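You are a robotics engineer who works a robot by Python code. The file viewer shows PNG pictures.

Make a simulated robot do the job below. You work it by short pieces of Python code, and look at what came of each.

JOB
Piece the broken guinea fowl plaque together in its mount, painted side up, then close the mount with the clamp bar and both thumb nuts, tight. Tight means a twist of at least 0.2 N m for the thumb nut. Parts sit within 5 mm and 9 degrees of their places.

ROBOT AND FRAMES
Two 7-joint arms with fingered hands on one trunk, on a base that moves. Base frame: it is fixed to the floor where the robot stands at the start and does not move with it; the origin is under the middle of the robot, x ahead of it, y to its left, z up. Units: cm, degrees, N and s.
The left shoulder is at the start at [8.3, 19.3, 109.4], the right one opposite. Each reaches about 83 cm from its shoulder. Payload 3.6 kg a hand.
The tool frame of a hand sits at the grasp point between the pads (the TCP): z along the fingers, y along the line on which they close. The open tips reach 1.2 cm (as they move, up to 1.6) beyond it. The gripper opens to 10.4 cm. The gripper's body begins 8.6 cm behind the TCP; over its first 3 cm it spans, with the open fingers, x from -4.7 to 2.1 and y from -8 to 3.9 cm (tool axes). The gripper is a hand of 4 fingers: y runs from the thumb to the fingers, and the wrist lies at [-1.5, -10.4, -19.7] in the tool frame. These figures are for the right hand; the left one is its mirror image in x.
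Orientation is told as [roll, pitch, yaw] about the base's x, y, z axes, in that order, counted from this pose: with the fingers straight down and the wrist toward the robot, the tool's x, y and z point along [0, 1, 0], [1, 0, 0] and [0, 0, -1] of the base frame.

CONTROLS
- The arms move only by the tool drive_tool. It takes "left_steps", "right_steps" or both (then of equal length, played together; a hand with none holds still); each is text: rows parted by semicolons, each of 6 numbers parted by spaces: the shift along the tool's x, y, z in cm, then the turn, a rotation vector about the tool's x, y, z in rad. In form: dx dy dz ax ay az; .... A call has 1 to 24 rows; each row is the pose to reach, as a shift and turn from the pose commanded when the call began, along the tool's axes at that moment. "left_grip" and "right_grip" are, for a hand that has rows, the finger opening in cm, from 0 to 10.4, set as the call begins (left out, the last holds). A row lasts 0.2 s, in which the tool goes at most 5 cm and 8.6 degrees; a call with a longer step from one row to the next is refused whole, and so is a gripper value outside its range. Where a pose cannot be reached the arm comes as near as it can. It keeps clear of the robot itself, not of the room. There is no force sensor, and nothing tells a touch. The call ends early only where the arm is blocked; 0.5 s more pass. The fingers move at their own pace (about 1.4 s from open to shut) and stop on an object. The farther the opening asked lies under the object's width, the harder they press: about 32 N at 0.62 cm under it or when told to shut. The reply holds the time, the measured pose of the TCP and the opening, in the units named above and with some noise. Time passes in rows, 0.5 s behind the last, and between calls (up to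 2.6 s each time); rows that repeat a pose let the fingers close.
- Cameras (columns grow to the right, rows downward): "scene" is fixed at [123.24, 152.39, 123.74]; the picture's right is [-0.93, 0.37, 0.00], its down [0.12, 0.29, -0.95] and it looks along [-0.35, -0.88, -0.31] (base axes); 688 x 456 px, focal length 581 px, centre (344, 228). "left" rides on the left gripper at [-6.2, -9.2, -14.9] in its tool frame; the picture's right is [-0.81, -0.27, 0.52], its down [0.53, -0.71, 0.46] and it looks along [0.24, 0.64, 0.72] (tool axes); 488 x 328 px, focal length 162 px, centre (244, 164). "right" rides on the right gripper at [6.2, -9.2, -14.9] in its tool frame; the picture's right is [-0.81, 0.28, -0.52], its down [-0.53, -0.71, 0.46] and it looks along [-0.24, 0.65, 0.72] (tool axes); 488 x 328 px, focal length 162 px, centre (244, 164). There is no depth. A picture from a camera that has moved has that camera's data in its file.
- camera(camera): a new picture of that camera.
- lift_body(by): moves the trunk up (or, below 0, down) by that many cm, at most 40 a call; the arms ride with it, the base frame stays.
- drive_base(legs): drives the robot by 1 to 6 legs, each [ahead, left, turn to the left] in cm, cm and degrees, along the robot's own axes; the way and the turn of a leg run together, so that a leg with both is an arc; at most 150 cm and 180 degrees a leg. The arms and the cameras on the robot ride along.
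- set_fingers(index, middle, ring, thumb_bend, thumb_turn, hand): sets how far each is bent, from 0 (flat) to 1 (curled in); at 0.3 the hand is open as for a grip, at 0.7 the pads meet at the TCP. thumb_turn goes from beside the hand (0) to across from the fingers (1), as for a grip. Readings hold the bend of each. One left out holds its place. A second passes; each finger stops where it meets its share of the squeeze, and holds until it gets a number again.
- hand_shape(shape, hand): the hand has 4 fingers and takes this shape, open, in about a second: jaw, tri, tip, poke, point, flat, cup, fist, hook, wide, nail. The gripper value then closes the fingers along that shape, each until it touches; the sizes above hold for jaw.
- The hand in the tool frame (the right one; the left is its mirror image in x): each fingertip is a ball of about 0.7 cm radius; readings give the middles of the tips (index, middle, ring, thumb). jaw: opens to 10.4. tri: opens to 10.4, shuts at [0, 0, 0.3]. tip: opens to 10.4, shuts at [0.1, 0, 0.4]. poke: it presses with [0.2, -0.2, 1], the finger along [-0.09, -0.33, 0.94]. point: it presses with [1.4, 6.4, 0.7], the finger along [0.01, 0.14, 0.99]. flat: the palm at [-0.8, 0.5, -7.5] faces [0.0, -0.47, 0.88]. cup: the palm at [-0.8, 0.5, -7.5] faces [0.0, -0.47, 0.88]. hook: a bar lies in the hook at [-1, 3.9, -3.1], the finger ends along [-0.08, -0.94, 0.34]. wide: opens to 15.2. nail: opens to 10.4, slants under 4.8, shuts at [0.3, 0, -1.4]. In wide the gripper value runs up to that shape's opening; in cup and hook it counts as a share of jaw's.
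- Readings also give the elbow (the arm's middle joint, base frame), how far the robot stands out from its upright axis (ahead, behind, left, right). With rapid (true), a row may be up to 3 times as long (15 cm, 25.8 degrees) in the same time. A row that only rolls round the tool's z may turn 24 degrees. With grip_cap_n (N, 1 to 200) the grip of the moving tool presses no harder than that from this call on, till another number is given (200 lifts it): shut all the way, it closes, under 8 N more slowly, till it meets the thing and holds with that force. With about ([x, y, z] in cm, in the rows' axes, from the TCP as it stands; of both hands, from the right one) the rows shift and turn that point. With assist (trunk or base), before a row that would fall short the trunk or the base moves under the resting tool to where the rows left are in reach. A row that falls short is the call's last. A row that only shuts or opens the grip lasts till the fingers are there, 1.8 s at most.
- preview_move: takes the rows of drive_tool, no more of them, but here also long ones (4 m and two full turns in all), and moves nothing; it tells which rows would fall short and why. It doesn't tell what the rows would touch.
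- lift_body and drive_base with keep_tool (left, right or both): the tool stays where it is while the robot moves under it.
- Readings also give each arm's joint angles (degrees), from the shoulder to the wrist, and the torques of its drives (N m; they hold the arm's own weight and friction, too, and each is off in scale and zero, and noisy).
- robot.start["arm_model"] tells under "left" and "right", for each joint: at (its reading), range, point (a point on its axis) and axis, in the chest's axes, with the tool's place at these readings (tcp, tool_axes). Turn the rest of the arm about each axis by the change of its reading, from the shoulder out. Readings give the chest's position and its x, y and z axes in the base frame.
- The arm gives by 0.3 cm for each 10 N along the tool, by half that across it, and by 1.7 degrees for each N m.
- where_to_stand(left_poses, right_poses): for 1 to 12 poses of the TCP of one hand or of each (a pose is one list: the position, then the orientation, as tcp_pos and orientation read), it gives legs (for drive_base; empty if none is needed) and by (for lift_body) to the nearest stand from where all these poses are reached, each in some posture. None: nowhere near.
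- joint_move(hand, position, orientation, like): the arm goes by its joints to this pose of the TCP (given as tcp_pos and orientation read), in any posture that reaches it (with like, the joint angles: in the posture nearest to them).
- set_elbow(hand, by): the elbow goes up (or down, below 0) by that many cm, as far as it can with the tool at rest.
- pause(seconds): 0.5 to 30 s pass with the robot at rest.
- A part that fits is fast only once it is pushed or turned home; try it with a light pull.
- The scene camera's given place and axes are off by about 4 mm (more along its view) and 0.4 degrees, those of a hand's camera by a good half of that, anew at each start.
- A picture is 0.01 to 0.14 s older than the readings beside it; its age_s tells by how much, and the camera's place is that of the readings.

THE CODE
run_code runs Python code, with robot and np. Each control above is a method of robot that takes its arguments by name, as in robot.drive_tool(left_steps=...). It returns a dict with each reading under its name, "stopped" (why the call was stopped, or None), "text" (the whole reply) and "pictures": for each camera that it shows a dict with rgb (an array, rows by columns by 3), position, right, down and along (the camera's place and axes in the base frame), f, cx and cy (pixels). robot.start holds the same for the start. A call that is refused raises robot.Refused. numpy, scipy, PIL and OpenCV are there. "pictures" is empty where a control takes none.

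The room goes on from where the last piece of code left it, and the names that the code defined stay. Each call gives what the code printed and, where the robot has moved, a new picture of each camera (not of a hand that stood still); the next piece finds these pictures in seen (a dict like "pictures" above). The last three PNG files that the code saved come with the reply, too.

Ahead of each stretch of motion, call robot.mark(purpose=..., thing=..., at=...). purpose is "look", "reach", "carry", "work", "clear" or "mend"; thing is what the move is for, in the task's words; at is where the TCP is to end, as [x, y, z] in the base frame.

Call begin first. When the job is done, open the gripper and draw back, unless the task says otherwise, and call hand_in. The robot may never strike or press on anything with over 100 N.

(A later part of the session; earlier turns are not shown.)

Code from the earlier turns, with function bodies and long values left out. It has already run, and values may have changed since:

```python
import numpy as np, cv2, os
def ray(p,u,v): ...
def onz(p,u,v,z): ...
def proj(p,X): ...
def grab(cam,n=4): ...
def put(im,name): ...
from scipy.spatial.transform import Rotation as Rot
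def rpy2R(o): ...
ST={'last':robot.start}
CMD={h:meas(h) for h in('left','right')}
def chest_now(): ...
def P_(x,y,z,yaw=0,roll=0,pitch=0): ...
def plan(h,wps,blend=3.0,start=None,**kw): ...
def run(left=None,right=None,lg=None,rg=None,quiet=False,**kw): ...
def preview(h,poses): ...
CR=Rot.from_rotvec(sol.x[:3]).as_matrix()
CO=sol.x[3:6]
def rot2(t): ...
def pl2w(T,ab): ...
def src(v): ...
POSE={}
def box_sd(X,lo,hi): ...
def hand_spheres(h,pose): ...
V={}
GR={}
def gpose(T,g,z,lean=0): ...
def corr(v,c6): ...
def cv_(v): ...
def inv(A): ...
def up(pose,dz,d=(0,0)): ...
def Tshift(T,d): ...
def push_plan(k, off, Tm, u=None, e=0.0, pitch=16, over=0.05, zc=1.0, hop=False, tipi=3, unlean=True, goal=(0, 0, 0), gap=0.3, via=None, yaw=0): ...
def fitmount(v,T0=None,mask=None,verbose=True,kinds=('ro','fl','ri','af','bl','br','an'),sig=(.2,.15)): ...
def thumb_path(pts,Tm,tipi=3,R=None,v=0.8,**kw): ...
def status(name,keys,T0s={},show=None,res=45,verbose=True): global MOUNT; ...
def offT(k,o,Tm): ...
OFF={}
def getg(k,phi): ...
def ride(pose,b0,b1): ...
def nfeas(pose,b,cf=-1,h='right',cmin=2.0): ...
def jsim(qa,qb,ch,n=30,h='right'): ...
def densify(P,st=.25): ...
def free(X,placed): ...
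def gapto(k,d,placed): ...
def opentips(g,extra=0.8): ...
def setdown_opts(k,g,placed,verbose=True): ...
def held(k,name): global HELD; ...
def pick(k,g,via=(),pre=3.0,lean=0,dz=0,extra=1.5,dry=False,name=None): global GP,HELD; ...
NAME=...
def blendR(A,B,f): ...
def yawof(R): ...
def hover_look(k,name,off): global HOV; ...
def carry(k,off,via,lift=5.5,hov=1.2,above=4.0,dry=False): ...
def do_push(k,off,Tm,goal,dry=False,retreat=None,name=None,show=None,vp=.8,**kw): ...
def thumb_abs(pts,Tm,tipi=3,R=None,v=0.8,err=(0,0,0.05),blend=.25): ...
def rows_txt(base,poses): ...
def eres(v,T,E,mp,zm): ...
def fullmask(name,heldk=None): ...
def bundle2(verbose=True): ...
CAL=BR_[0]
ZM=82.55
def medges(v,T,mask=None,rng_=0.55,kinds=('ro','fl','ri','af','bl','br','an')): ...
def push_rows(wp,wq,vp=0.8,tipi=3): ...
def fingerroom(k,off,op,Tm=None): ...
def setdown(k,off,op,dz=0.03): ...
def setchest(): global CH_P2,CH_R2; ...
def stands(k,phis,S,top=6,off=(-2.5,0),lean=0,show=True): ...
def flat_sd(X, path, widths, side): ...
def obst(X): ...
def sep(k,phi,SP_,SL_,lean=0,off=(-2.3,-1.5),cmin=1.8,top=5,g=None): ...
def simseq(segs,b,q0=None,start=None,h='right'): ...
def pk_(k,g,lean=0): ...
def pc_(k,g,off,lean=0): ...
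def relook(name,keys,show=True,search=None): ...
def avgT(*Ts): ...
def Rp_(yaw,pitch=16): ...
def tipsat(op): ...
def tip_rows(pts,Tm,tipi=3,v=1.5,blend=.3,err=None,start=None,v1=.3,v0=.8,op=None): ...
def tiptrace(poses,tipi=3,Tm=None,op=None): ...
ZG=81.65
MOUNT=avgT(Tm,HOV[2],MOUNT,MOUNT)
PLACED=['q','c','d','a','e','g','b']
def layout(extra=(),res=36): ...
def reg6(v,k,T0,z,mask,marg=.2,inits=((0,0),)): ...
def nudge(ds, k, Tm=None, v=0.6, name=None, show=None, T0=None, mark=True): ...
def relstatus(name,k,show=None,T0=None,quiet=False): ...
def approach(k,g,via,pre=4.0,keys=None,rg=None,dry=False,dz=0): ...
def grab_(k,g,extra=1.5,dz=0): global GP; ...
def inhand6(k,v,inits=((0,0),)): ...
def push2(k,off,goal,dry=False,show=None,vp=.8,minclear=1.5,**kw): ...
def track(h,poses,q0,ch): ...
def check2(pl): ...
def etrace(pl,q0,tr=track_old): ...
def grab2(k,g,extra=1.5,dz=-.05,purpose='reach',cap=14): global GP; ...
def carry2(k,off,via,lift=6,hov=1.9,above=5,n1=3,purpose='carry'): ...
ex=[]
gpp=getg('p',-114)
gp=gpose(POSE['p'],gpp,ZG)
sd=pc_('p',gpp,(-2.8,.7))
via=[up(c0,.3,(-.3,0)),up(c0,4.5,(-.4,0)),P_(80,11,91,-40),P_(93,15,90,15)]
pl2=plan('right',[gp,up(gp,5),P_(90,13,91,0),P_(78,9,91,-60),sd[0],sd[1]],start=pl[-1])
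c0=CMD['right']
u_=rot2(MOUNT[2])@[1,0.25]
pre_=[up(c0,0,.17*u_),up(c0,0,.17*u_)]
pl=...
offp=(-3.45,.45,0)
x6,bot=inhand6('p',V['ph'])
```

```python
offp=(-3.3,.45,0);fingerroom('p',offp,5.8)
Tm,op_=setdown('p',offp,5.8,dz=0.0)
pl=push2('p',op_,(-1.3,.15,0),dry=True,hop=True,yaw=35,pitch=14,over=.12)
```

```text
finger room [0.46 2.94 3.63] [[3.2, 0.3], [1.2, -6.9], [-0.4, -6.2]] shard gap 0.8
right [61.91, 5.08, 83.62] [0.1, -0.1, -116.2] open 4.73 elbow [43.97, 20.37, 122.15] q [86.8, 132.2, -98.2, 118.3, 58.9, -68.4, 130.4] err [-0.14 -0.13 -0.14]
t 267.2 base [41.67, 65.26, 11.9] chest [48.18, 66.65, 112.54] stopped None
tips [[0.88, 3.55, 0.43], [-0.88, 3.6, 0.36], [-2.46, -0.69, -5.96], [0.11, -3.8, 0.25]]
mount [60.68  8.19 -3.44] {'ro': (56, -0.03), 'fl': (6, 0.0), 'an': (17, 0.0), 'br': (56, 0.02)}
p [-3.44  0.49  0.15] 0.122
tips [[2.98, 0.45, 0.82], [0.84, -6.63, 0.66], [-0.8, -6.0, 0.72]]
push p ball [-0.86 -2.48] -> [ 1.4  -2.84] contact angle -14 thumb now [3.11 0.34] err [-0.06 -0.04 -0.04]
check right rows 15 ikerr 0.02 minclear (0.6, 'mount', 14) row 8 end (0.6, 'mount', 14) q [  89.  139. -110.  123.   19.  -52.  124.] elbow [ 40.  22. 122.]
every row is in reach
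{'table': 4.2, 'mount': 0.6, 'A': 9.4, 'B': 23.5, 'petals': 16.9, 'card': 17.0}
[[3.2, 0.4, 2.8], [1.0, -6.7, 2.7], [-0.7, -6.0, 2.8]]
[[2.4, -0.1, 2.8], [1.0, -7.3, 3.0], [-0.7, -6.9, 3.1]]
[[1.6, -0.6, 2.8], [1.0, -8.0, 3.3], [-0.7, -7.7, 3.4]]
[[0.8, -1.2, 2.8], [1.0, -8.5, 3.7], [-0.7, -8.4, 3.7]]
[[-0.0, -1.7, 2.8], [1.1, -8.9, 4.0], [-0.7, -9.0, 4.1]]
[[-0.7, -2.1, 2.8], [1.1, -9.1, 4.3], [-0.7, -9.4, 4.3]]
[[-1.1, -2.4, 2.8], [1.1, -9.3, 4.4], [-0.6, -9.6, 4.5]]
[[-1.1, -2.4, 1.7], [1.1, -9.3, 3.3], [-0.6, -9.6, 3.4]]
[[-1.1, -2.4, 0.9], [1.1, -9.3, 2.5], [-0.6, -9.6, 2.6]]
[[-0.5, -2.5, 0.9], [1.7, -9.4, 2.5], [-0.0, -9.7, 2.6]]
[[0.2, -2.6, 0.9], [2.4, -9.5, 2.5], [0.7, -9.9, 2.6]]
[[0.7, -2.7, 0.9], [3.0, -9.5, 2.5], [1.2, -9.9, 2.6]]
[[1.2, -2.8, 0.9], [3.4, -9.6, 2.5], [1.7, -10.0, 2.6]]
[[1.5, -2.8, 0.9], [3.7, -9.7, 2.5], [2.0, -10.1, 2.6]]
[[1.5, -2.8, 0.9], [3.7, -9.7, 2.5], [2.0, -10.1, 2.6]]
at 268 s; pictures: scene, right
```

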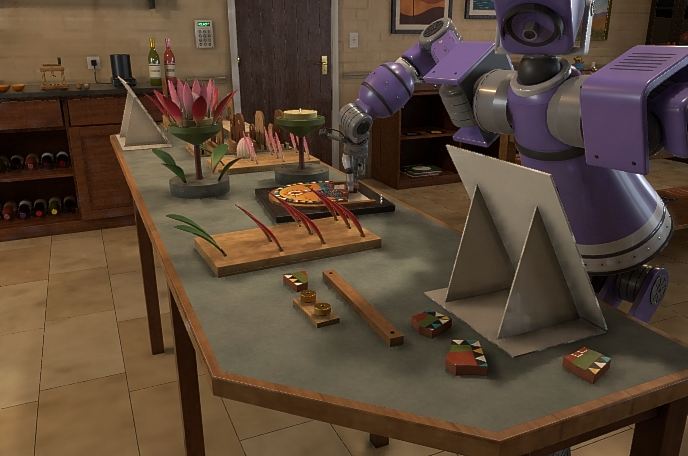

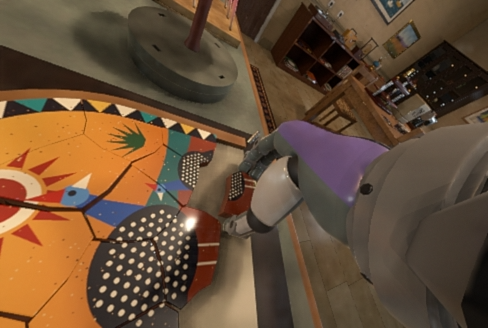

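```python
Tr,o=push2('p',op_,(-1.3,.1,0),hop=True,yaw=35,pitch=14,over=.1)
```

```text
push p ball [-0.83 -2.43] -> [ 1.4  -2.83] contact angle -13 thumb now [3.11 0.34] err [-0.06 -0.04 -0.04]
check right rows 15 ikerr 0.02 minclear (0.6, 'mount', 14) row 8 end (0.6, 'mount', 14) q [  90.  139. -110.  123.   19.  -52.  124.] elbow [ 40.  22. 122.]
every row is in reach
{'table': 4.2, 'mount': 0.6, 'A': 9.4, 'B': 23.5, 'petals': 16.9, 'card': 17.0}
right [62.25, 1.95, 84.43] [-0.2, -13.8, -81.5] open 5.83 elbow [41.11, 22.09, 123.41] q [85.3, 138.1, -109.2, 122.9, 18.6, -50.2, 128.6] err [-0.14  0.05 -0.17]
t 271.8 base [41.67, 65.26, 11.9] chest [48.17, 66.66, 112.54] stopped None
mount [60.69  8.   -2.45] {'ro': (64, 0.03), 'af': (13, 0.06), 'an': (15, 0.11)}
frame from neighbours [60.7   8.3  -3.22]
  q rel [0.12 0.02 0.88] rim [0.13 0.03 0.11] 0.12 was [0.1  0.03 0.  ]
  c rel [ 0.15 -0.08 -0.15] rim [ 0.07 -0.04 -0.93] 0.04 was [ 0.08 -0.02  0.1 ]
  e rel [ 0.07 -0.06  2.08] rim [0.17 0.1  1.31] 0.35 was [0.08 0.   1.3 ]
  g rel [ 0.16 -0.13 -0.23] rim [ 0.11 -0.04 -1.  ] 0.03 was [ 0.12 -0.1   0.  ]
  b rel [ 0.12 -0.05 -0.57] rim [ 0.01  0.07 -1.34] 0.03 was [ 0.12  0.05 -0.8 ]
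  o rel [0.01 0.05 0.88] rim [0.06 0.2  0.11] 0.2 was [0.1  0.02 2.7 ]
  m rel [-0.06  0.09  0.55] rim [-0.08  0.24 -0.22] 0.05 was [-0.06  0.08  1.3 ]
  i rel [ 0.12 -0.01  2.56] rim [0.05 0.17 1.78] 0.08 was [ 0.18 -0.07  2.2 ]
  n rel [ 0.2  -0.04 -0.81] rim [ 0.08  0.16 -1.59] 0.03 was [ 0.25  0.02 -0.4 ]
  h rel [0.02 0.03 0.5 ] rim [ 0.05  0.24 -0.28] 0.09 was [-0.03 -0.07  0.  ]
  p rel [-1.44  0.11  3.74] rim [-1.49  0.36  2.97] 0.12 was [9 9 9]
thumb [ 1.27 -2.68] 0.73
at 272 s; pictures: scene, right, o1.png
```

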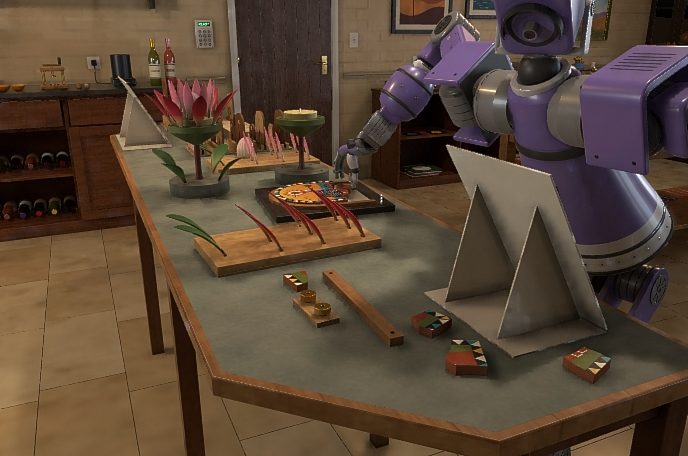

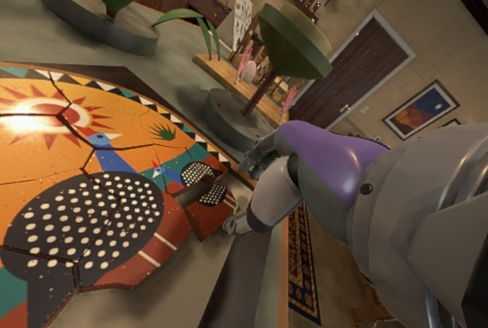

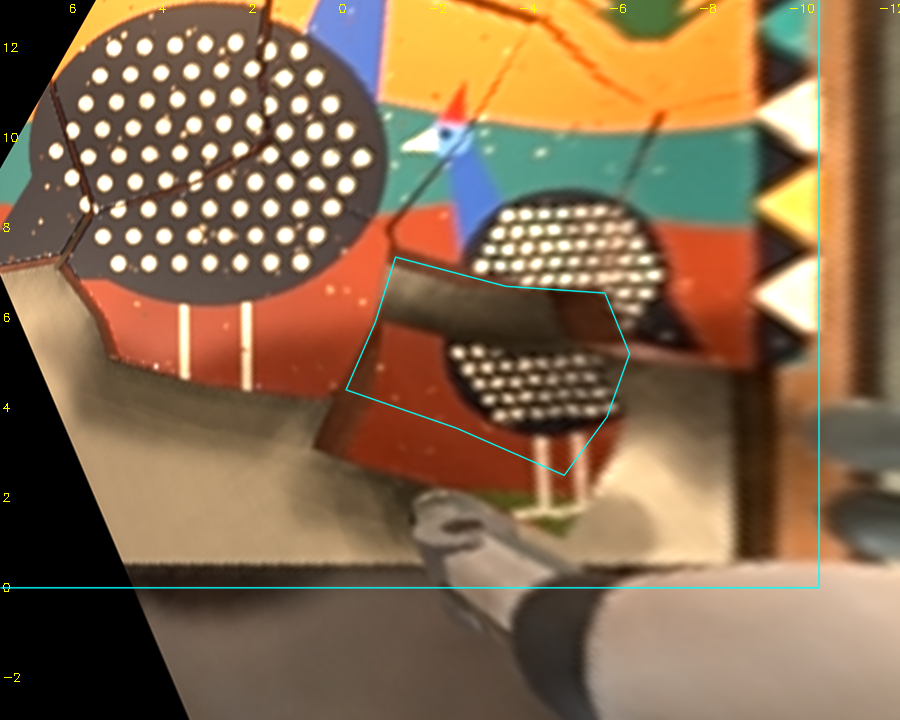

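```python
Tr,o=nudge([(1.66,-.05)],'p',T0=(0.1,0,1.5))
```

```text
right [63.96, 1.82, 84.44] [-0.2, -13.8, -81.4] open 5.83 elbow [42.29, 21.28, 123.03] q [84.6, 135.9, -106.9, 122.1, 20.9, -51.7, 127.9] err [-0.08  0.07 -0.16]
t 272.9 base [41.67, 65.26, 11.9] chest [48.17, 66.66, 112.54] stopped None
mount [60.63  8.41 -3.  ] {'ro': (63, -0.0), 'af': (13, 0.02), 'an': (19, 0.03)}
frame from neighbours [60.62  8.53 -3.24]
  q rel [0.05 0.   1.26] rim [0.05 0.03 1.02] 0.2 was [0.1  0.03 0.  ]
  c rel [ 0.1  -0.05  0.03] rim [ 0.07 -0.01 -0.21] 0.03 was [ 0.08 -0.02  0.1 ]
  a rel [-0.05  0.15  2.2 ] rim [-0.04  0.2   1.96] 0.12 was [0.   0.15 2.2 ]
  e rel [ 0.06 -0.01  2.53] rim [0.09 0.06 2.29] 0.22 was [0.08 0.   1.3 ]
  g rel [ 0.13 -0.13 -0.15] rim [ 0.11 -0.08 -0.39] 0.02 was [ 0.12 -0.1   0.  ]
  b rel [ 0.13 -0.01 -0.6 ] rim [ 0.09  0.05 -0.84] 0.03 was [ 0.12  0.05 -0.8 ]
  o rel [0.03 0.06 2.69] rim [0.04 0.13 2.45] 0.13 was [0.1  0.02 2.7 ]
  m rel [-0.04  0.06  0.77] rim [-0.05  0.13  0.53] 0.05 was [-0.06  0.08  1.3 ]
  i rel [ 0.15 -0.02  2.52] rim [0.12 0.06 2.28] 0.12 was [ 0.18 -0.07  2.2 ]
  n rel [ 0.25 -0.01 -0.35] rim [ 0.2   0.08 -0.59] 0.04 was [ 0.25  0.02 -0.4 ]
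  h rel [ 0.05 -0.03  0.69] rim [0.05 0.06 0.45] 0.09 was [-0.03 -0.07  0.  ]
  p rel [ 0.23 -0.03  1.5 ] rim [0.21 0.07 1.25] 0.12 was [9 9 9]
thumb [ 3.07 -2.94] 0.74
at 273 s; pictures: scene, right, o1.png
```

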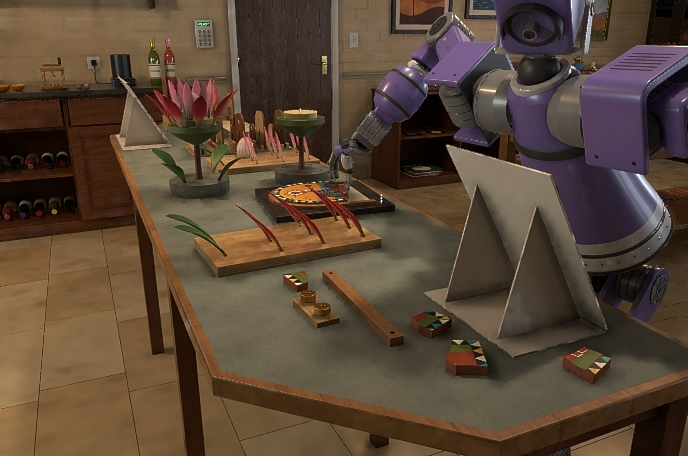

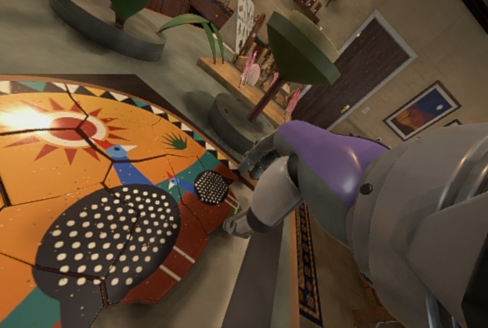

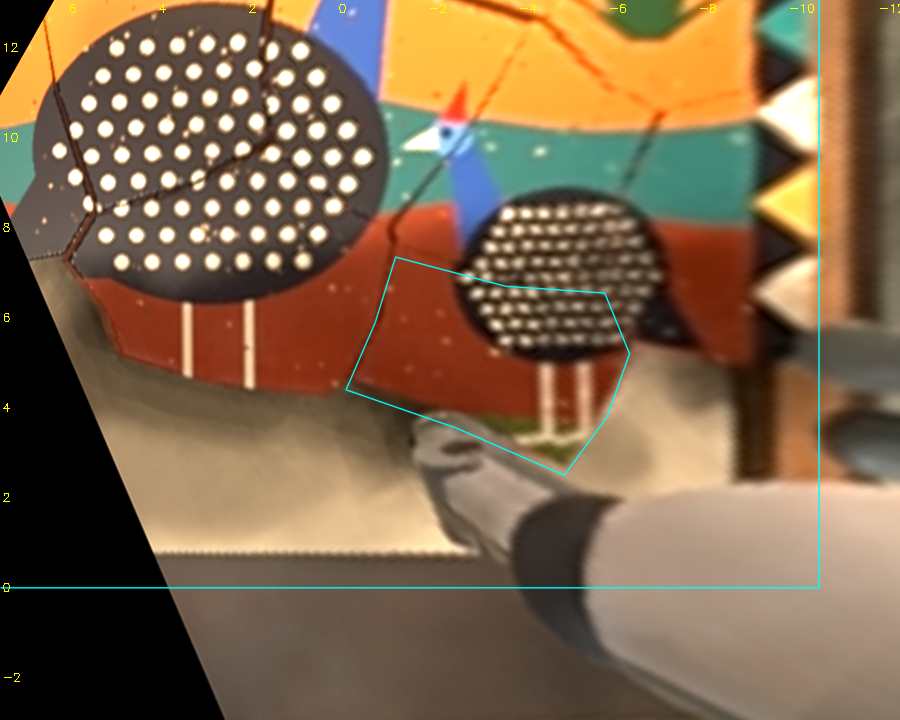

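```python
PLACED.append('p');OFF['p']=(.22,-.02,1.4);OFF['h']=(.04,-.02,.6);OFF['m']=(-.04,.07,.9)
print(list(V.keys())[42:])
def crop3(n,X,w=36,s=9,gain=1.6):
    vc=cv_(V[n]);u,v_=proj(vc,np.array(X)).round().astype(int);im=np.clip(src(V[n])*gain,0,255).astype(np.uint8);im=cv2.copyMakeBorder(im,w,w,w,w,0)
    c=cv2.resize(im[v_:v_+2*w,u:u+2*w],None,fx=s,fy=s,interpolation=cv2.INTER_CUBIC);cv2.putText(c,n,(5,22),0,.8,(255,255,0),2);return c
W=lambda a,b,z=0:np.r_[pl2w(MOUNT,np.array([a,b])),ZM+z]
put(np.vstack([np.hstack([crop3('np',W(-.5,-11.3),45,6),crop3('ip',W(-.5,11.3),45,6),crop3('is',W(-.5,-11.3),45,6)]),np.hstack([crop3('hs',W(-.5,11.3),45,6),crop3('mp',W(-.5,11.3),45,6),crop3('ns',W(-.5,-11.3),45,6)])]),'t.png')
```

```text
['o0', 'o1', 'og', 'oh', 'os', 'op', 'on', 'm0', 'mg', 'ml', 'ml2', 'mh', 'ms', 'mp', 'mn', 'i0', 'ig', 'ih', 'is', 'ip', 'in', 'n0', 'ng', 'nh', 'ns', 'np', 'mid1', 'h0', 'hg', 'hg2', 'hh', 'h1', 'hs', 'hp', 'p0', 'pg', 'ph', 'ps', 'pp', 'pn']
at 273 s; pictures: t.png
```

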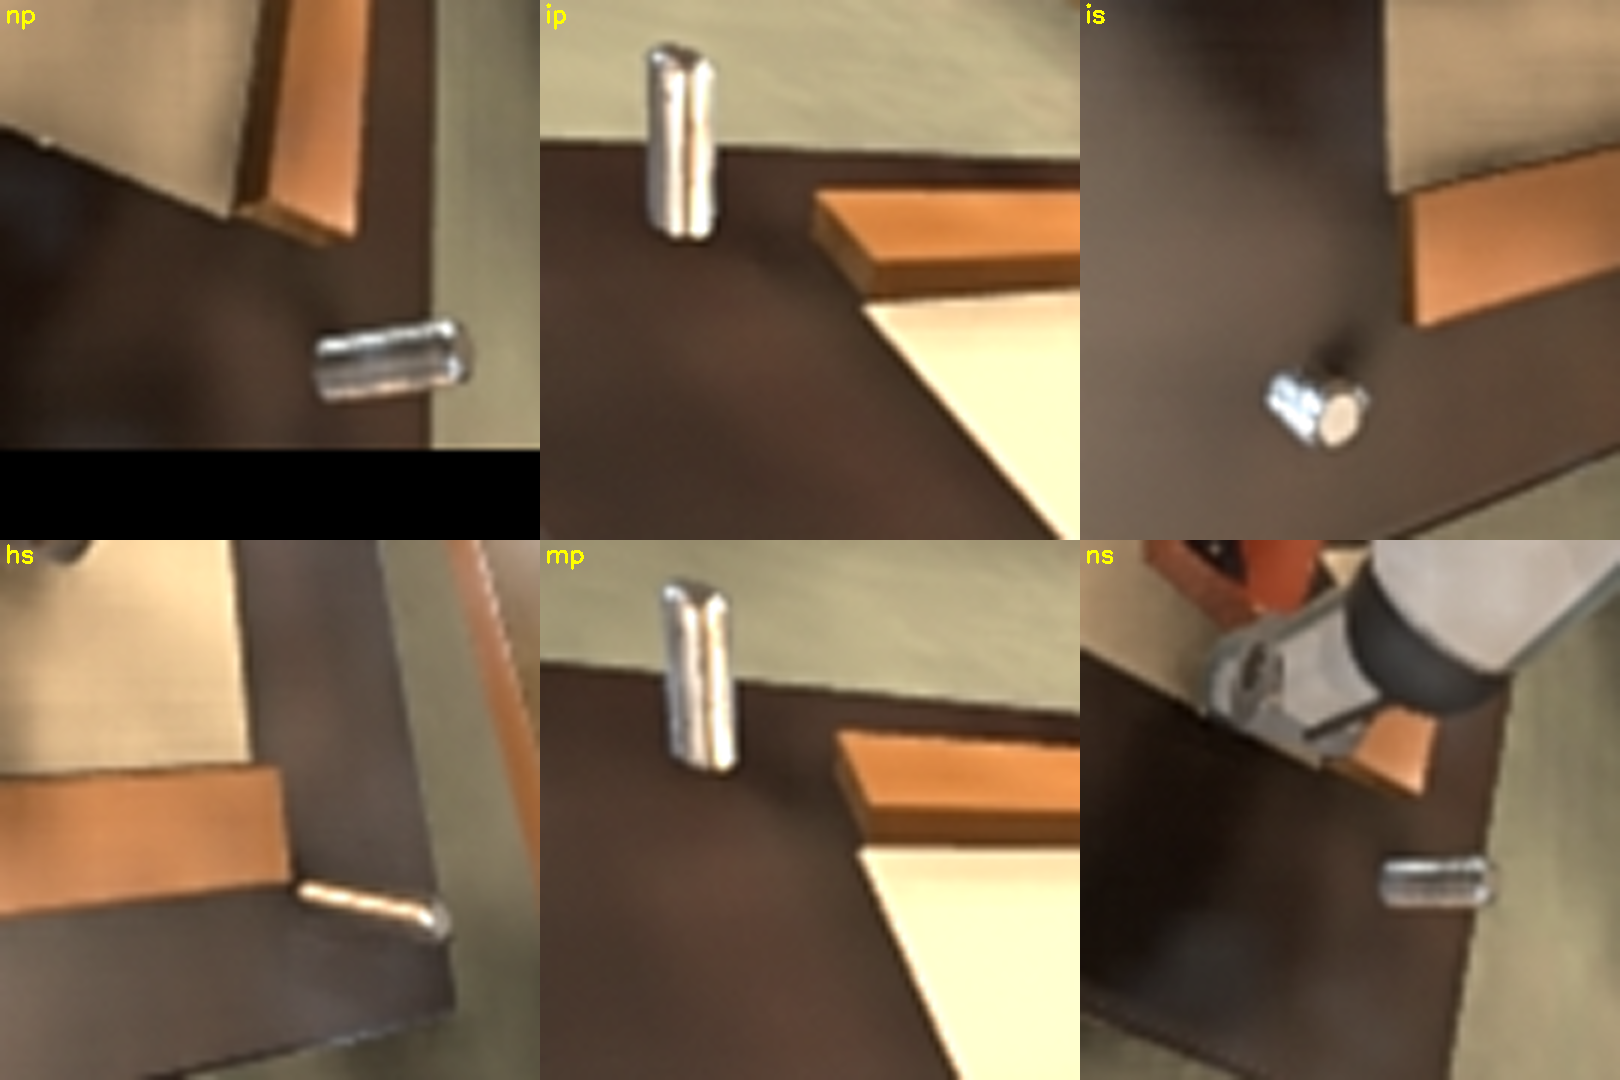

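```python
print(CO,CR)
corn=np.array([CO+CR@np.array(x) for x in[(0,0,0),(24,0,0),(24,30.3,0),(0,30.3,0)]]);print(corn.round(1))
vs=grab('scene',6);Sc=corr(vs,CAL['scene']);V['S2']=vs
def ov(v,crop,s,polys,gain=1.4):
    im=cv2.resize(np.clip(src(v)*gain,0,255).astype(np.uint8)[crop[1]:crop[3],crop[0]:crop[2]],None,fx=s,fy=s,interpolation=cv2.INTER_CUBIC)
    for P in polys: cv2.polylines(im,[((proj(v,np.array(P))-crop[:2])*s).round().astype(np.int32)],True,(0,255,255),1,cv2.LINE_AA)
    return im
put(ov(Sc,(400,130,630,400),4,[corn]),'s.png')
put(np.hstack([ov(cv_(V['mid1']),(0,0,200,160),4.5,[corn]),ov(cv_(V['h1']),(0,0,200,160),4.5,[])]),'t.png')
```

```text
[56.06 93.27 80.47] [[ 0.04  0.5  -0.87]
 [-1.    0.02 -0.04]
 [ 0.    0.87  0.5 ]]
[[ 56.1  93.3  80.5]
 [ 57.1  69.3  80.5]
 [ 72.1  69.9 106.8]
 [ 71.1  93.9 106.8]]
at 273 s; pictures: s.png, t.png
```

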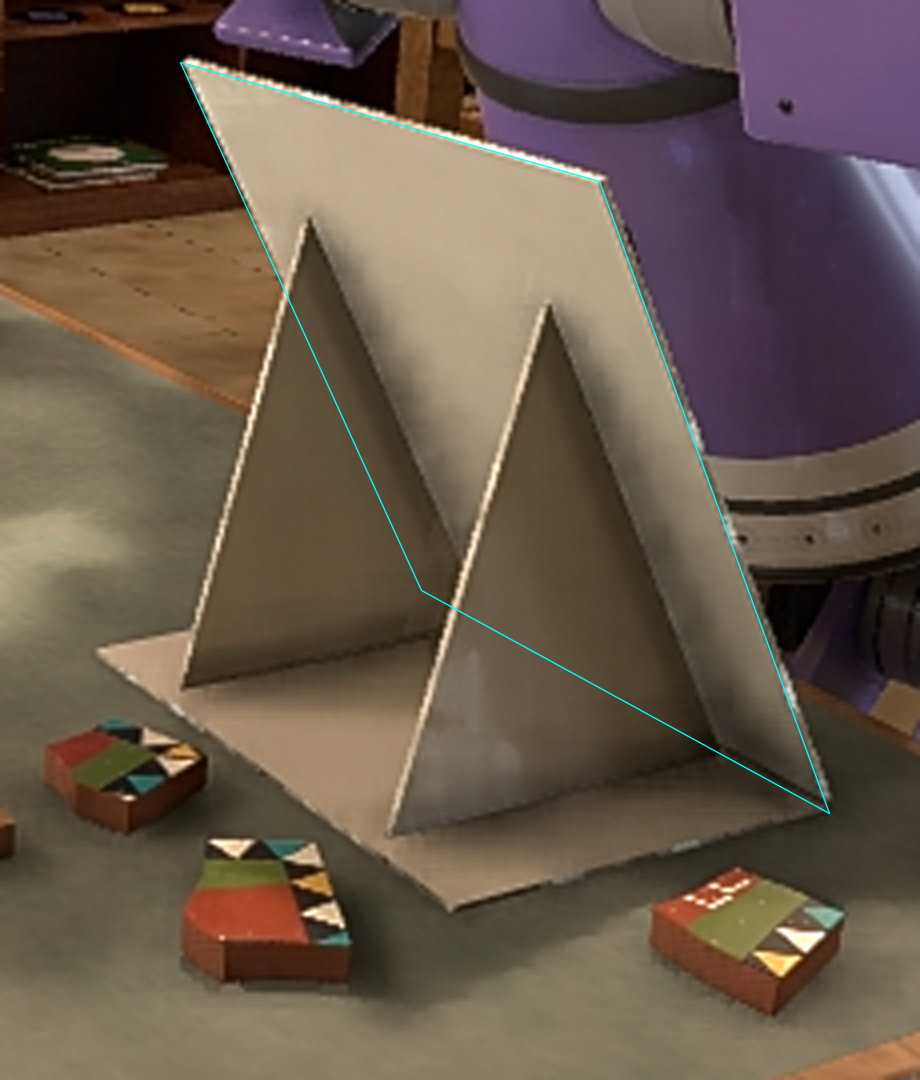

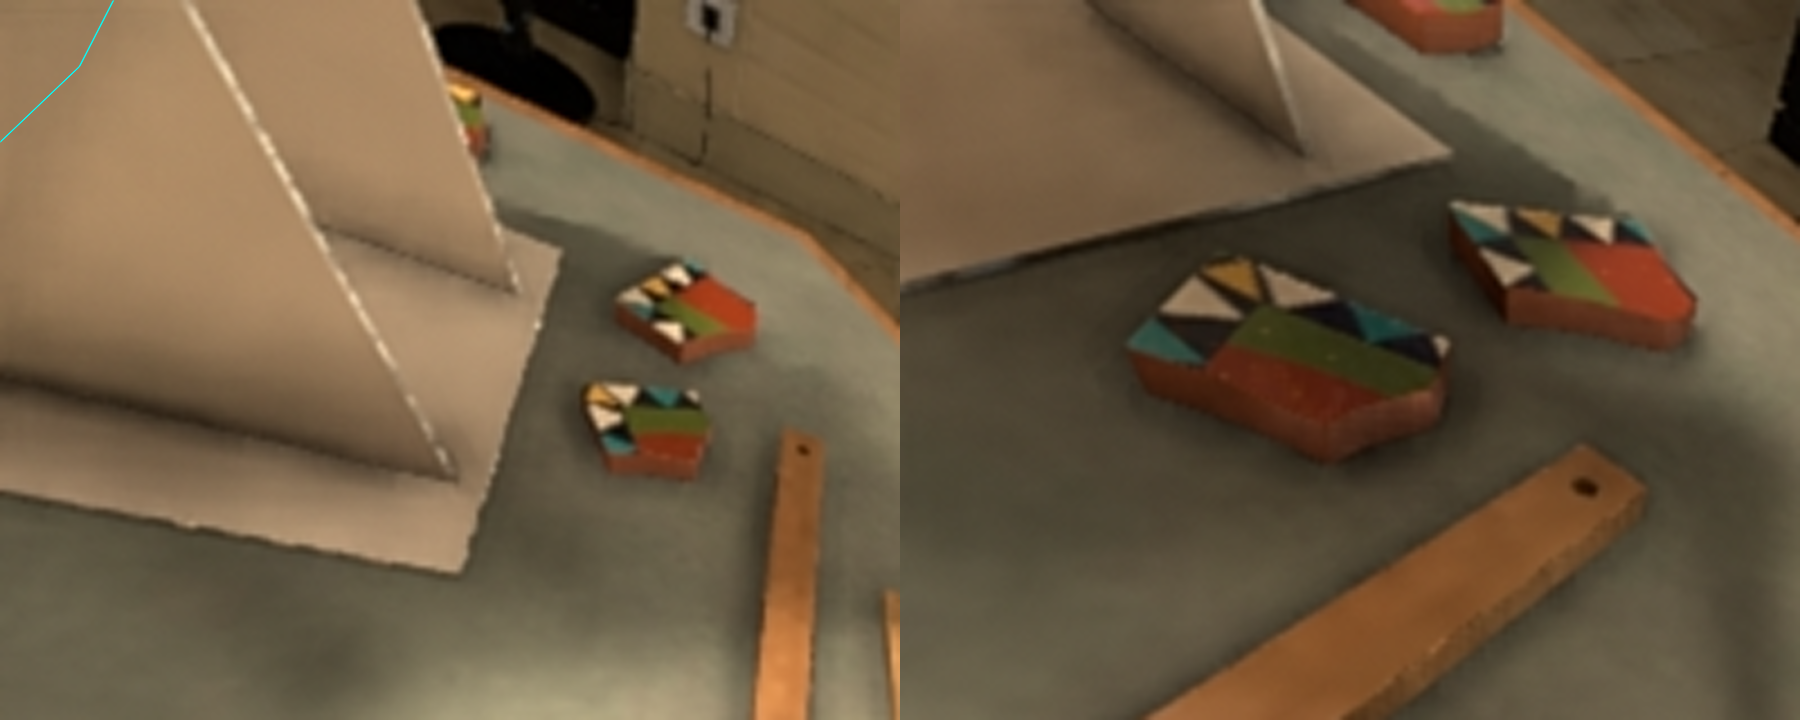

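```python
px=lambda u,v:(400+u/4,130+v/4)
feet=[onz(Sc,*px(184,687),80.75),onz(Sc,*px(390,835),80.75)];print(np.round(feet,1))
def oncard(u,v):
    o,d=ray(Sc,*px(u,v));n=CR[:,2];return o+d*((CO-.3*n-o)@n)/(d@n)
apex=[oncard(309,218),oncard(548,303)];print(np.round(apex,1))
print([onz(Sc,*px(*p),80.75).round(1) for p in((97,652),(452,908))])
vc=cv_(V['mid1']);print([onz(vc,u/4.5,v/4.5,80.75).round(1) for u,v in((458,481),(521,294),(463,574),(562,250))])
```

```text
[[73.3 74.7 80.8]
 [73.  88.7 80.8]]
[[ 69.   75.2 101. ]
 [ 68.4  89.  101.1]]
[array([75. , 70.1, 80.8]), array([74.1, 93.9, 80.8])]
[array([73.7, 74.8, 80.8]), array([73.1, 88.7, 80.8]), array([75. , 69.8, 80.8]), array([73.9, 93.7, 80.8])]
at 273 s; pictures: none, as the robot has not moved
```

```python
obst_old=obst
def obst(X):
    o=obst_old(X);Lc=(X-CO)@CR
    nb=np.array([20.2,0.6,4.6]);nb/=np.linalg.norm(nb)
    back=(X-np.array([73.5,81.7,80.8]))@nb;side=np.abs(X[...,1]-81.9)-7.5
    D=np.stack([back,side,Lc[...,2],80-X[...,2],X[...,2]-101.3],-1)
    prism=np.where(D.max(-1)>0,np.maximum(np.linalg.norm(np.maximum(D[...,:2],0),axis=-1),D.max(-1)),D.max(-1))
    o['card']=np.minimum.reduce([box_sd(Lc,[0,0,-0.5],[24,30.3,0]),prism,box_sd(X,[56,69.4,80],[75,93.9,80.8])]);return o
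def handclear(pose,h='right'):
    H=hand_spheres(h,pose);o=obst(H[:,:3])['card']-H[:,3];return round(float(o.min()),1),int(o.argmin())
for k in 'jkl':
    print(k,[(g['phi'],round(g['cost']),round(float(g['w']),1),int((POSE[k][2]+g['phi']+180)%360-180),handclear(gpose(POSE[k],g,ZG))) for g in GR[k] if g['cost']<24])
```

```text
j [(-180, 6, 6.9, -114, (2.6, 11)), (-174, 14, 7.0, -108, (2.3, 11)), (-168, 21, 7.2, -102, (2.3, 11)), (-102, 20, 5.0, -36, (-0.9, 5)), (-96, 19, 5.0, -30, (-1.9, 5)), (-90, 15, 5.2, -24, (-2.0, 5)), (-84, 15, 5.2, -18, (-3.2, 6)), (-78, 21, 5.3, -12, (-3.5, 6)), (-18, 23, 7.4, 47, (-2.5, 7)), (-12, 15, 7.1, 53, (-2.3, 7)), (-6, 8, 7.0, 59, (-1.6, 7)), (0, 4, 6.9, 65, (-1.0, 7)), (6, 9, 7.0, 71, (-0.4, 7)), (12, 18, 7.2, 77, (0.6, 7)), (78, 20, 5.0, 143, (3.7, 9)), (84, 19, 5.0, 149, (3.7, 9)), (162, 24, 7.4, -132, (2.5, 11)), (168, 16, 7.1, -126, (2.2, 11)), (174, 10, 7.0, -120, (2.2, 11))]
k [(-180, 12, 4.8, 114, (2.5, 9)), (-174, 19, 5.1, 120, (3.2, 9)), (-168, 24, 5.3, 126, (2.9, 9)), (-102, 22, 5.7, -167, (1.0, 10)), (-96, 12, 5.6, -161, (1.0, 10)), (-90, 6, 5.6, -155, (1.2, 10)), (-84, 7, 5.6, -149, (1.4, 10)), (-78, 12, 5.7, -143, (1.3, 11)), (-72, 17, 5.9, -137, (1.3, 11)), (-66, 23, 6.2, -131, (1.2, 11)), (-18, 19, 5.1, -83, (2.0, 6)), (-12, 14, 5.0, -77, (0.9, 6)), (-6, 9, 4.9, -71, (-0.2, 6)), (0, 13, 4.9, -65, (-1.4, 6)), (6, 19, 5.1, -59, (-2.1, 6)), (12, 23, 5.2, -53, (-3.0, 6)), (78, 19, 5.4, 12, (-3.9, 5)), (84, 15, 5.6, 18, (-3.8, 5)), (90, 9, 5.5, 24, (-3.5, 6)), (96, 9, 5.6, 30, (-4.2, 6)), (102, 13, 5.7, 36, (-4.1, 6)), (108, 17, 5.9, 42, (-3.2, 6)), (156, 23, 5.3, 90, (2.1, 7)), (162, 18, 5.1, 96, (3.2, 7)), (168, 14, 4.9, 102, (4.2, 7)), (174, 10, 4.9, 108, (4.1, 9))]
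l [(-180, 12, 4.7, 113, (-2.3, 6)), (-174, 17, 4.8, 119, (-2.4, 7)), (-168, 22, 5.0, 125, (-3.2, 7)), (-114, 19, 5.6, 179, (4.3, 0)), (-108, 14, 5.5, -174, (3.9, 9)), (-102, 9, 5.4, -168, (3.4, 9)), (-96, 15, 5.5, -162, (3.0, 9)), (-90, 20, 5.6, -156, (2.7, 9)), (-18, 20, 4.9, -84, (2.1, 11)), (-12, 15, 4.8, -78, (2.0, 1)), (-6, 10, 4.7, -72, (1.8, 1)), (0, 12, 4.7, -66, (1.8, 1)), (6, 17, 4.8, -60, (1.8, 1)), (12, 22, 5.0, -54, (1.8, 1)), (60, 24, 5.8, -6, (2.0, 2)), (66, 19, 5.6, 0, (1.7, 3)), (72, 14, 5.5, 5, (1.2, 3)), (78, 9, 5.4, 11, (0.7, 3)), (84, 15, 5.5, 17, (0.2, 3)), (90, 20, 5.6, 23, (-0.2, 3)), (162, 20, 4.9, 95, (-4.8, 5)), (168, 15, 4.8, 101, (-4.4, 6)), (174, 10, 4.7, 107, (-3.3, 6))]
at 273 s; pictures: none, as the robot has not moved
```

```python
setchest();B=tuple(ST['last']['robot x, y, heading'])
for k,phi in(('j',0),('j',6),('l',78),('k',-6),('k',174)):
    g=getg(k,phi);print(k,phi,[(ln,handclear(gpose(POSE[k],g,ZG,ln)),handclear(up(gpose(POSE[k],g,ZG,ln),6))) for ln in(-20,-12,12,16,20)])
gj=getg('j',0)
for ln in(-16,16): print('j lean',ln,gpose(POSE['j'],gj,ZG,ln)[1].round(2).tolist())
gk=getg('k',174);pk=gpose(POSE['k'],gk,ZG);pc=gpose(Tshift(MOUNT,(-2.8,.3)),gk,83.7)
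print('k pick here',nfeas(pk,B))
res=[]
for x in(10,20,30,42):
    for y in(10,25,40,55,65):
        for h in(-40,-20,0,20,40):
            if x>30 and y<37: continue
            res.append(((x,y,h),nfeas(pc,(x,y,h),cmin=1.5),nfeas(pc,(x,y,h),cf=1,cmin=1.5)))
print([r for r in res if r[1]>5]);print([r for r in res if r[2]>5])
```

```text
[  6.65   0.03 112.54] 31.809722102786953
j 0 [(-20, (4.0, 7), (2.6, 7)), (-12, (2.0, 7), (1.0, 7)), (12, (-4.0, 7), (-2.7, 5)), (16, (-4.2, 7), (-3.9, 5)), (20, (-4.4, 6), (-4.8, 5))]
j 6 [(-20, (4.7, 14), (3.3, 7)), (-12, (2.8, 7), (1.7, 7)), (12, (-3.5, 7), (-2.1, 7)), (16, (-4.5, 7), (-3.1, 5)), (20, (-5.3, 7), (-4.4, 5))]
l 78 [(-20, (-3.2, 3), (-2.0, 2)), (-12, (-1.7, 3), (-0.7, 2)), (12, (3.1, 3), (3.5, 2)), (16, (3.9, 3), (4.2, 2)), (20, (4.7, 3), (4.9, 2))]
k -6 [(-20, (-4.6, 5), (-3.5, 5)), (-12, (-3.6, 6), (-4.7, 5)), (12, (4.0, 6), (3.0, 5)), (16, (4.2, 14), (4.3, 5)), (20, (4.3, 14), (5.6, 5))]
k 174 [(-20, (5.2, 9), (6.8, 9)), (-12, (4.9, 9), (6.0, 7)), (12, (3.3, 9), (2.0, 7)), (16, (3.0, 9), (1.7, 7)), (20, (2.8, 6), (1.1, 5))]
j lean -16 [[-0.88, 0.41, -0.25], [0.39, 0.91, 0.11], [0.28, 0.0, -0.96]]
j lean 16 [[-0.88, 0.41, 0.25], [0.39, 0.91, -0.11], [-0.28, 0.0, -0.96]]
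k pick here 11
[((10, 10, 0), 8, 8), ((10, 10, 40), 12, 12), ((10, 25, 0), 8, 8), ((10, 25, 20), 16, 16), ((10, 25, 40), 14, 16), ((10, 40, 0), 12, 14), ((10, 40, 20), 14, 16), ((10, 40, 40), 12, 15), ((20, 10, -20), 6, 7), ((20, 10, 40), 7, 7), ((20, 25, -20), 9, 9), ((20, 25, 0), 6, 6), ((20, 25, 20), 8, 8), ((20, 25, 40), 16, 16), ((20, 40, -20), 6, 6), ((20, 40, 0), 10, 10), ((20, 40, 20), 14, 18), ((20, 40, 40), 13, 14), ((20, 55, 0), 12, 17), ((20, 55, 20), 13, 20), ((20, 55, 40), 14, 16), ((30, 25, -40), 11, 11), ((30, 25, -20), 6, 6), ((30, 25, 20), 6, 6), ((30, 25, 40), 16, 16), ((30, 40, -40), 7, 7), ((30, 40, -20), 6, 6), ((30, 40, 0), 6, 7), ((30, 40, 20), 16, 18), ((30, 40, 40), 13, 13), ((30, 55, 0), 14, 19), ((30, 55, 20), 15, 18), ((30, 55, 40), 15, 15), ((30, 65, -20), 16, 18), ((30, 65, 0), 16, 20), ((30, 65, 20), 16, 21), ((30, 65, 40), 15, 16), ((42, 40, -40), 8, 8), ((42, 40, 0), 7, 9), ((42, 40, 20), 12, 13), ((42, 40, 40), 10, 10), ((42, 55, 0), 11, 15), ((42, 55, 20), 11, 13), ((42, 55, 40), 9, 9), ((42, 65, -40), 13, 15), ((42, 65, -20), 14, 20), ((42, 65, 0), 15, 21), ((42, 65, 20), 19, 20), ((42, 65, 40), 9, 9)]
[((10, 10, 0), 8, 8), ((10, 10, 40), 12, 12), ((10, 25, 0), 8, 8), ((10, 25, 20), 16, 16), ((10, 25, 40), 14, 16), ((10, 40, 0), 12, 14), ((10, 40, 20), 14, 16), ((10, 40, 40), 12, 15), ((20, 10, -20), 6, 7), ((20, 10, 40), 7, 7), ((20, 25, -20), 9, 9), ((20, 25, 0), 6, 6), ((20, 25, 20), 8, 8), ((20, 25, 40), 16, 16), ((20, 40, -20), 6, 6), ((20, 40, 0), 10, 10), ((20, 40, 20), 14, 18), ((20, 40, 40), 13, 14), ((20, 55, 0), 12, 17), ((20, 55, 20), 13, 20), ((20, 55, 40), 14, 16), ((30, 10, -20), 5, 7), ((30, 25, -40), 11, 11), ((30, 25, -20), 6, 6), ((30, 25, 20), 6, 6), ((30, 25, 40), 16, 16), ((30, 40, -40), 7, 7), ((30, 40, -20), 6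, 6), ((30, 40, 0), 6, 7), ((30, 40, 20), 16, 18), ((30, 40, 40), 13, 13), ((30, 55, -20), 5, 11), ((30, 55, 0), 14, 19), ((30, 55, 20), 15, 18), ((30, 55, 40), 15, 15), ((30, 65, -20), 16, 18), ((30, 65, 0), 16, 20), ((30, 65, 20), 16, 21), ((30, 65, 40), 15, 16), ((42, 40, -40), 8, 8), ((42, 40, 0), 7, 9), ((42, 40, 20), 12, 13), ((42, 40, 40), 10, 10), ((42, 55, -20), 4, 8), ((42, 55, 0), 11, 15), ((42, 55, 20), 11, 13), ((42, 55, 40), 9, 9), ((42, 65, -40), 13, 15), ((42, 65, -20), 14, 20), ((42, 65, 0), 15, 21), ((42, 65, 20), 19, 20), ((42, 65, 40), 9, 9)]
at 273 s; pictures: none, as the robot has not moved
```

```python
gj=getg('j',6);print(gj['ang'],gj['t'],gj['tips'].round(1).tolist(),getg('j',0)['ang'],getg('j',0)['tips'].round(1).tolist());setdown_opts('j',gj,PLACED);setdown_opts('j',getg('j',0),PLACED)
c0=CMD['right'];LEANJ=-15;gp=gpose(POSE['j'],gj,ZG+.12,LEANJ)
def RL(yaw,lean): return rpy2R([0,0,yaw])@Rot.from_euler('y',-lean,degrees=True).as_matrix()
viaj=[up(c0,.3,(-.3,0)),up(c0,5,(-.4,0)),P_(76,16,97,-25),P_(91,46,99,30),(np.array([90,76,94.]),RL(66,-10)),(gp[0]+[3,-1,7.5],gp[1])]
pl=plan('right',viaj+[(gp[0]+[.5,0,4.2],gp[1]),gp],blend=2.2,v0=1.0,v1=1.0,acc=1.5);ch=chest_now()
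etrace(pl,ST['last']['right_joint angles']);check2(pl);print(preview('right',pl)[:200])
```

```text
[ -6. -10.  -4.] 2.220446049250313e-16 [[-0.7, 7.6], [7.7, 9.4], [7.6, 7.6]] [-0. -4.  2.] [[-0.7, 8.1], [7.7, 9.0], [7.6, 7.2]]
j 6 open 8.0 (dir,s,gap@1,contact angle,thumb room,centre a) [(5.0, 2.9, 0.14, -5.0, 2.2, 0.8), (10.0, 2.5, 0.22, -10.0, 2.6, 1.2), (15.0, 2.5, 0.17, -15.0, 3.0, 1.3), (20.0, 2.7, 0.09, -12.0, 3.4, 1.1), (25.0, 4.7, 0.0, 17.0, 3.7, -0.6)]
j 0 open 7.7 (dir,s,gap@1,contact angle,thumb room,centre a) [(5.0, 2.9, 0.14, -5.0, 2.2, 0.8), (10.0, 2.4, 0.22, -10.0, 2.6, 1.3), (15.0, 2.5, 0.17, -15.0, 3.0, 1.3), (20.0, 4.3, 0.09, -12.0, 3.4, -0.4), (25.0, 4.8, 0.0, 17.0, 3.7, -0.7)]
   0 [64.  2. 86.] [  83.  139. -104.  123.   23.  -51.  126.] [ 42.  22. 124.] (15.2, 'card', 7) 0.0
   3 [67.  6. 92.] [ 40. 146. -90. 129.  -7. -29. 170.] [ 55.  28. 135.] (15.2, 'card', 7) 0.4
   6 [72. 12. 95.] [150. 144. -88. 130.  59. -85.  31.] [ 38.  24. 100.] (15.2, 'card', 7) 0.0
   9 [78. 20. 97.] [150. 133. -88. 131.  74. -86.  24.] [ 42.  20. 103.] (15.2, 'card', 7) 0.0
   12 [84. 32. 98.] [151. 116. -95. 136.  80. -81.  27.] [ 50.  18. 106.] (15.2, 'card', 7) 0.0
   15 [90. 44. 99.] [ 151.   92. -103.  131.   84.  -69.   26.] [ 62.  18. 112.] (15.2, 'card', 7) 0.0
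   18 [91. 58. 97.] [ 145.   70. -106.  127.   87.  -56.   29.] [ 72.  23. 116.] (15.2, 'card', 7) 0.0
   21 [90. 71. 95.] [ 138.   46. -104.  115.   93.  -46.   24.] [ 81.  33. 117.] (15.2, 'card', 7) 0.0
   24 [87. 84. 91.] [ 131.   25. -103.  103.   93.  -40.   25.] [ 85.  44. 115.] (10.6, 'card', 1) 0.0
   27 [81. 92. 85.] [ 125.   10. -107.   96.   84.  -34.   35.] [ 85.  52. 112.] (5.0, 'card', 1) 0.0
   29 [81. 92. 82.] [ 121.    9. -110.   95.   78.  -31.   38.] [ 85.  53. 110.] (4.7, 'card', 1) 0.0
ikerr 1.12 {'table': 2.5, 'mount': 2.3, 'A': 9.2, 'B': 18.5, 'petals': 5.3, 'card': 3.6} [106.  12. -91.  95.  69. -48.  31.] min|q6| 29.0
ikerr 1.12 {'table': 2.5, 'mount': 2.3, 'A': 9.2, 'B': 18.5, 'petals': 7.6, 'card': 3.6} [ 121.    9. -110.   95.   78.  -31.   38.] min|q6| 29.0
right hand would fall short: row 3, 4, 5, 6, 7 (row 3: joint 2 at its end (1 is at the shoulder); short by 5.4 cm and 16.0 degrees; another posture of the arm reaches the last pose; with assist the ro
at 273 s; pictures: scene
```

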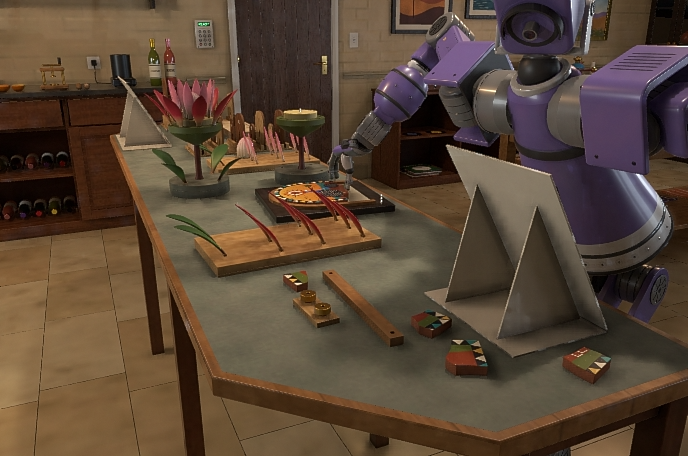

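```python
def mk(first):
    v=[up(c0,.3,(-.3,0)),up(c0,3.8,(-.3,0))]+first+[(np.array([90,76,94.]),RL(66,-10)),(gp[0]+[3,-1,7.5],gp[1])]
    return v,plan('right',v+[(gp[0]+[.5,0,4.2],gp[1])],blend=2.2,v0=1.0,v1=1.0,acc=1.5)
for first in([P_(76,5,91.5,-65),P_(86,18,97,-30),P_(93,46,99,25)],[P_(78,6,92,-70),P_(90,20,97,-40),P_(95,46,99,20)]):
    viaj,pl=mk(first);etrace(pl+[gp],ST['last']['right_joint angles']);check2(pl);print(preview('right',pl)[:200])
```

```text
0 [64.  2. 86.] [  83.  139. -104.  123.   23.  -51.  126.] [ 42.  22. 124.] (15.2, 'card', 7) 0.0
   3 [74.  4. 91.] [ 62. 137. -80. 116.  56. -34. 102.] [ 49.  23. 130.] (15.2, 'card', 7) 0.0
   6 [82. 12. 95.] [ 53. 140. -64. 119.  72. -25.  81.] [ 52.  25. 133.] (15.2, 'card', 7) 0.0
   9 [87. 22. 97.] [ 47. 142. -50. 124.  86. -19.  60.] [ 54.  27. 134.] (15.2, 'card', 7) 0.0
   12 [90. 34. 98.] [ 43. 139. -33. 129.  92. -20.  46.] [ 56.  27. 134.] (15.2, 'card', 7) 0.0
   15 [93. 46. 99.] [ 29. 132.  -6. 127. 101. -25.  30.] [ 63.  26. 132.] (15.2, 'card', 7) 0.0
   18 [92. 59. 97.] [  5. 137.  19. 125. 106. -21.  26.] [ 71.  31. 131.] (15.2, 'card', 7) 0.0
   21 [90. 73. 95.] [-20. 146.  46. 113. 114. -24.  14.] [ 79.  37. 127.] (15.2, 'card', 7) 0.0
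   24 [86. 85. 91.] [-64. 146.  94. 107.  81. -51.  28.] [ 84.  39. 109.] (10.0, 'petals', 4) 6.3
   27 [82. 92. 87.] [-65. 146.  82. 116.  68. -30.  38.] [ 84.  39. 108.] (8.5, 'petals', 2) 9.1
   29 [81. 92. 82.] [-65. 146.  75. 116.  59. -24.  45.] [ 84.  39. 107.] (6.4, 'petals', 2) 10.4
ikerr 0.02 {'table': 5.8, 'mount': 2.2, 'A': 9.2, 'B': 11.8, 'petals': 6.8, 'card': 3.5} [110.  12. -88.  96.  74. -51.  31.] min|q6| 51.0
ikerr 10.0 {'table': 5.8, 'mount': 2.2, 'A': 9.2, 'B': 11.8, 'petals': 6.8, 'card': 3.2} [-65. 146.  81. 117.  65. -28.  41.] min|q6| 19.0
every row is in reach
right fingertips at the last pose, as now bent (base frame): [[81.2, 95.5, 85.9], [82.9, 95.0, 85.4], [84.5, 89.9, 90.8], [79.8, 88.2, 85.8]]
   0 [64.  2. 86.] [  83.  139. -104.  123.   23.  -51.  126.] [ 42.  22. 124.] (15.2, 'card', 7) 0.0
   3 [73.  5. 91.] [ 66. 136. -79. 118.  54. -42. 107.] [ 48.  23. 129.] (15.2, 'card', 7) 0.0
   6 [83. 12. 94.] [ 58. 132. -58. 118.  71. -43.  89.] [ 52.  23. 129.] (15.2, 'card', 7) 0.0
   9 [90. 22. 97.] [ 53. 128. -39. 121.  76. -46.  76.] [ 55.  22. 129.] (15.2, 'card', 7) 0.0
   12 [92. 33. 98.] [ 48. 124. -26. 126.  79. -44.  63.] [ 57.  22. 128.] (15.2, 'card', 7) 0.0
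   15 [94. 43. 99.] [ 31. 118.  -2. 125.  85. -43.  46.] [ 62.  22. 126.] (15.2, 'card', 7) 0.0
   18 [93. 55. 97.] [  7. 127.  21. 125.  94. -32.  37.] [ 69.  27. 128.] (15.2, 'card', 7) 0.0
   21 [91. 68. 95.] [-14. 141.  40. 117. 107. -25.  23.] [ 77.  34. 128.] (15.2, 'card', 7) 0.0
   24 [88. 81. 92.] [-50. 146.  79. 107.  91. -43.  25.] [ 84.  39. 115.] (13.8, 'card', 1) 2.0
   27 [83. 91. 89.] [-65. 146.  85. 114.  73. -32.  34.] [ 84.  39. 108.] (9.2, 'petals', 4) 8.3
   30 [81. 92. 82.] [-65. 146.  75. 116.  59. -24.  45.] [ 84.  39. 107.] (6.4, 'petals', 2) 10.4
   30 [81. 92. 82.] [-65. 146.  75. 116.  59. -24.  45.] [ 84.  39. 107.] (6.4, 'petals', 2) 10.4
ikerr 0.02 {'table': 5.8, 'mount': 2.2, 'A': 9.3, 'B': 11.4, 'petals': 7.3, 'card': 3.5} [110.  12. -88.  96.  74. -51.  31.] min|q6| 51.0
ikerr 10.12 {'table': 5.8, 'mount': 2.2, 'A': 9.3, 'B': 11.4, 'petals': 7.4, 'card': 3.2} [-65. 146.  81. 117.  65. -28.  41.] min|q6| 25.0
every row is in reach
right fingertips at the last pose, as now bent (base frame): [[81.2, 95.5, 85.9], [82.9, 95.0, 85.4], [84.5, 89.9, 90.8], [79.8, 88.2, 85.8]]
at 273 s; pictures: scene
```

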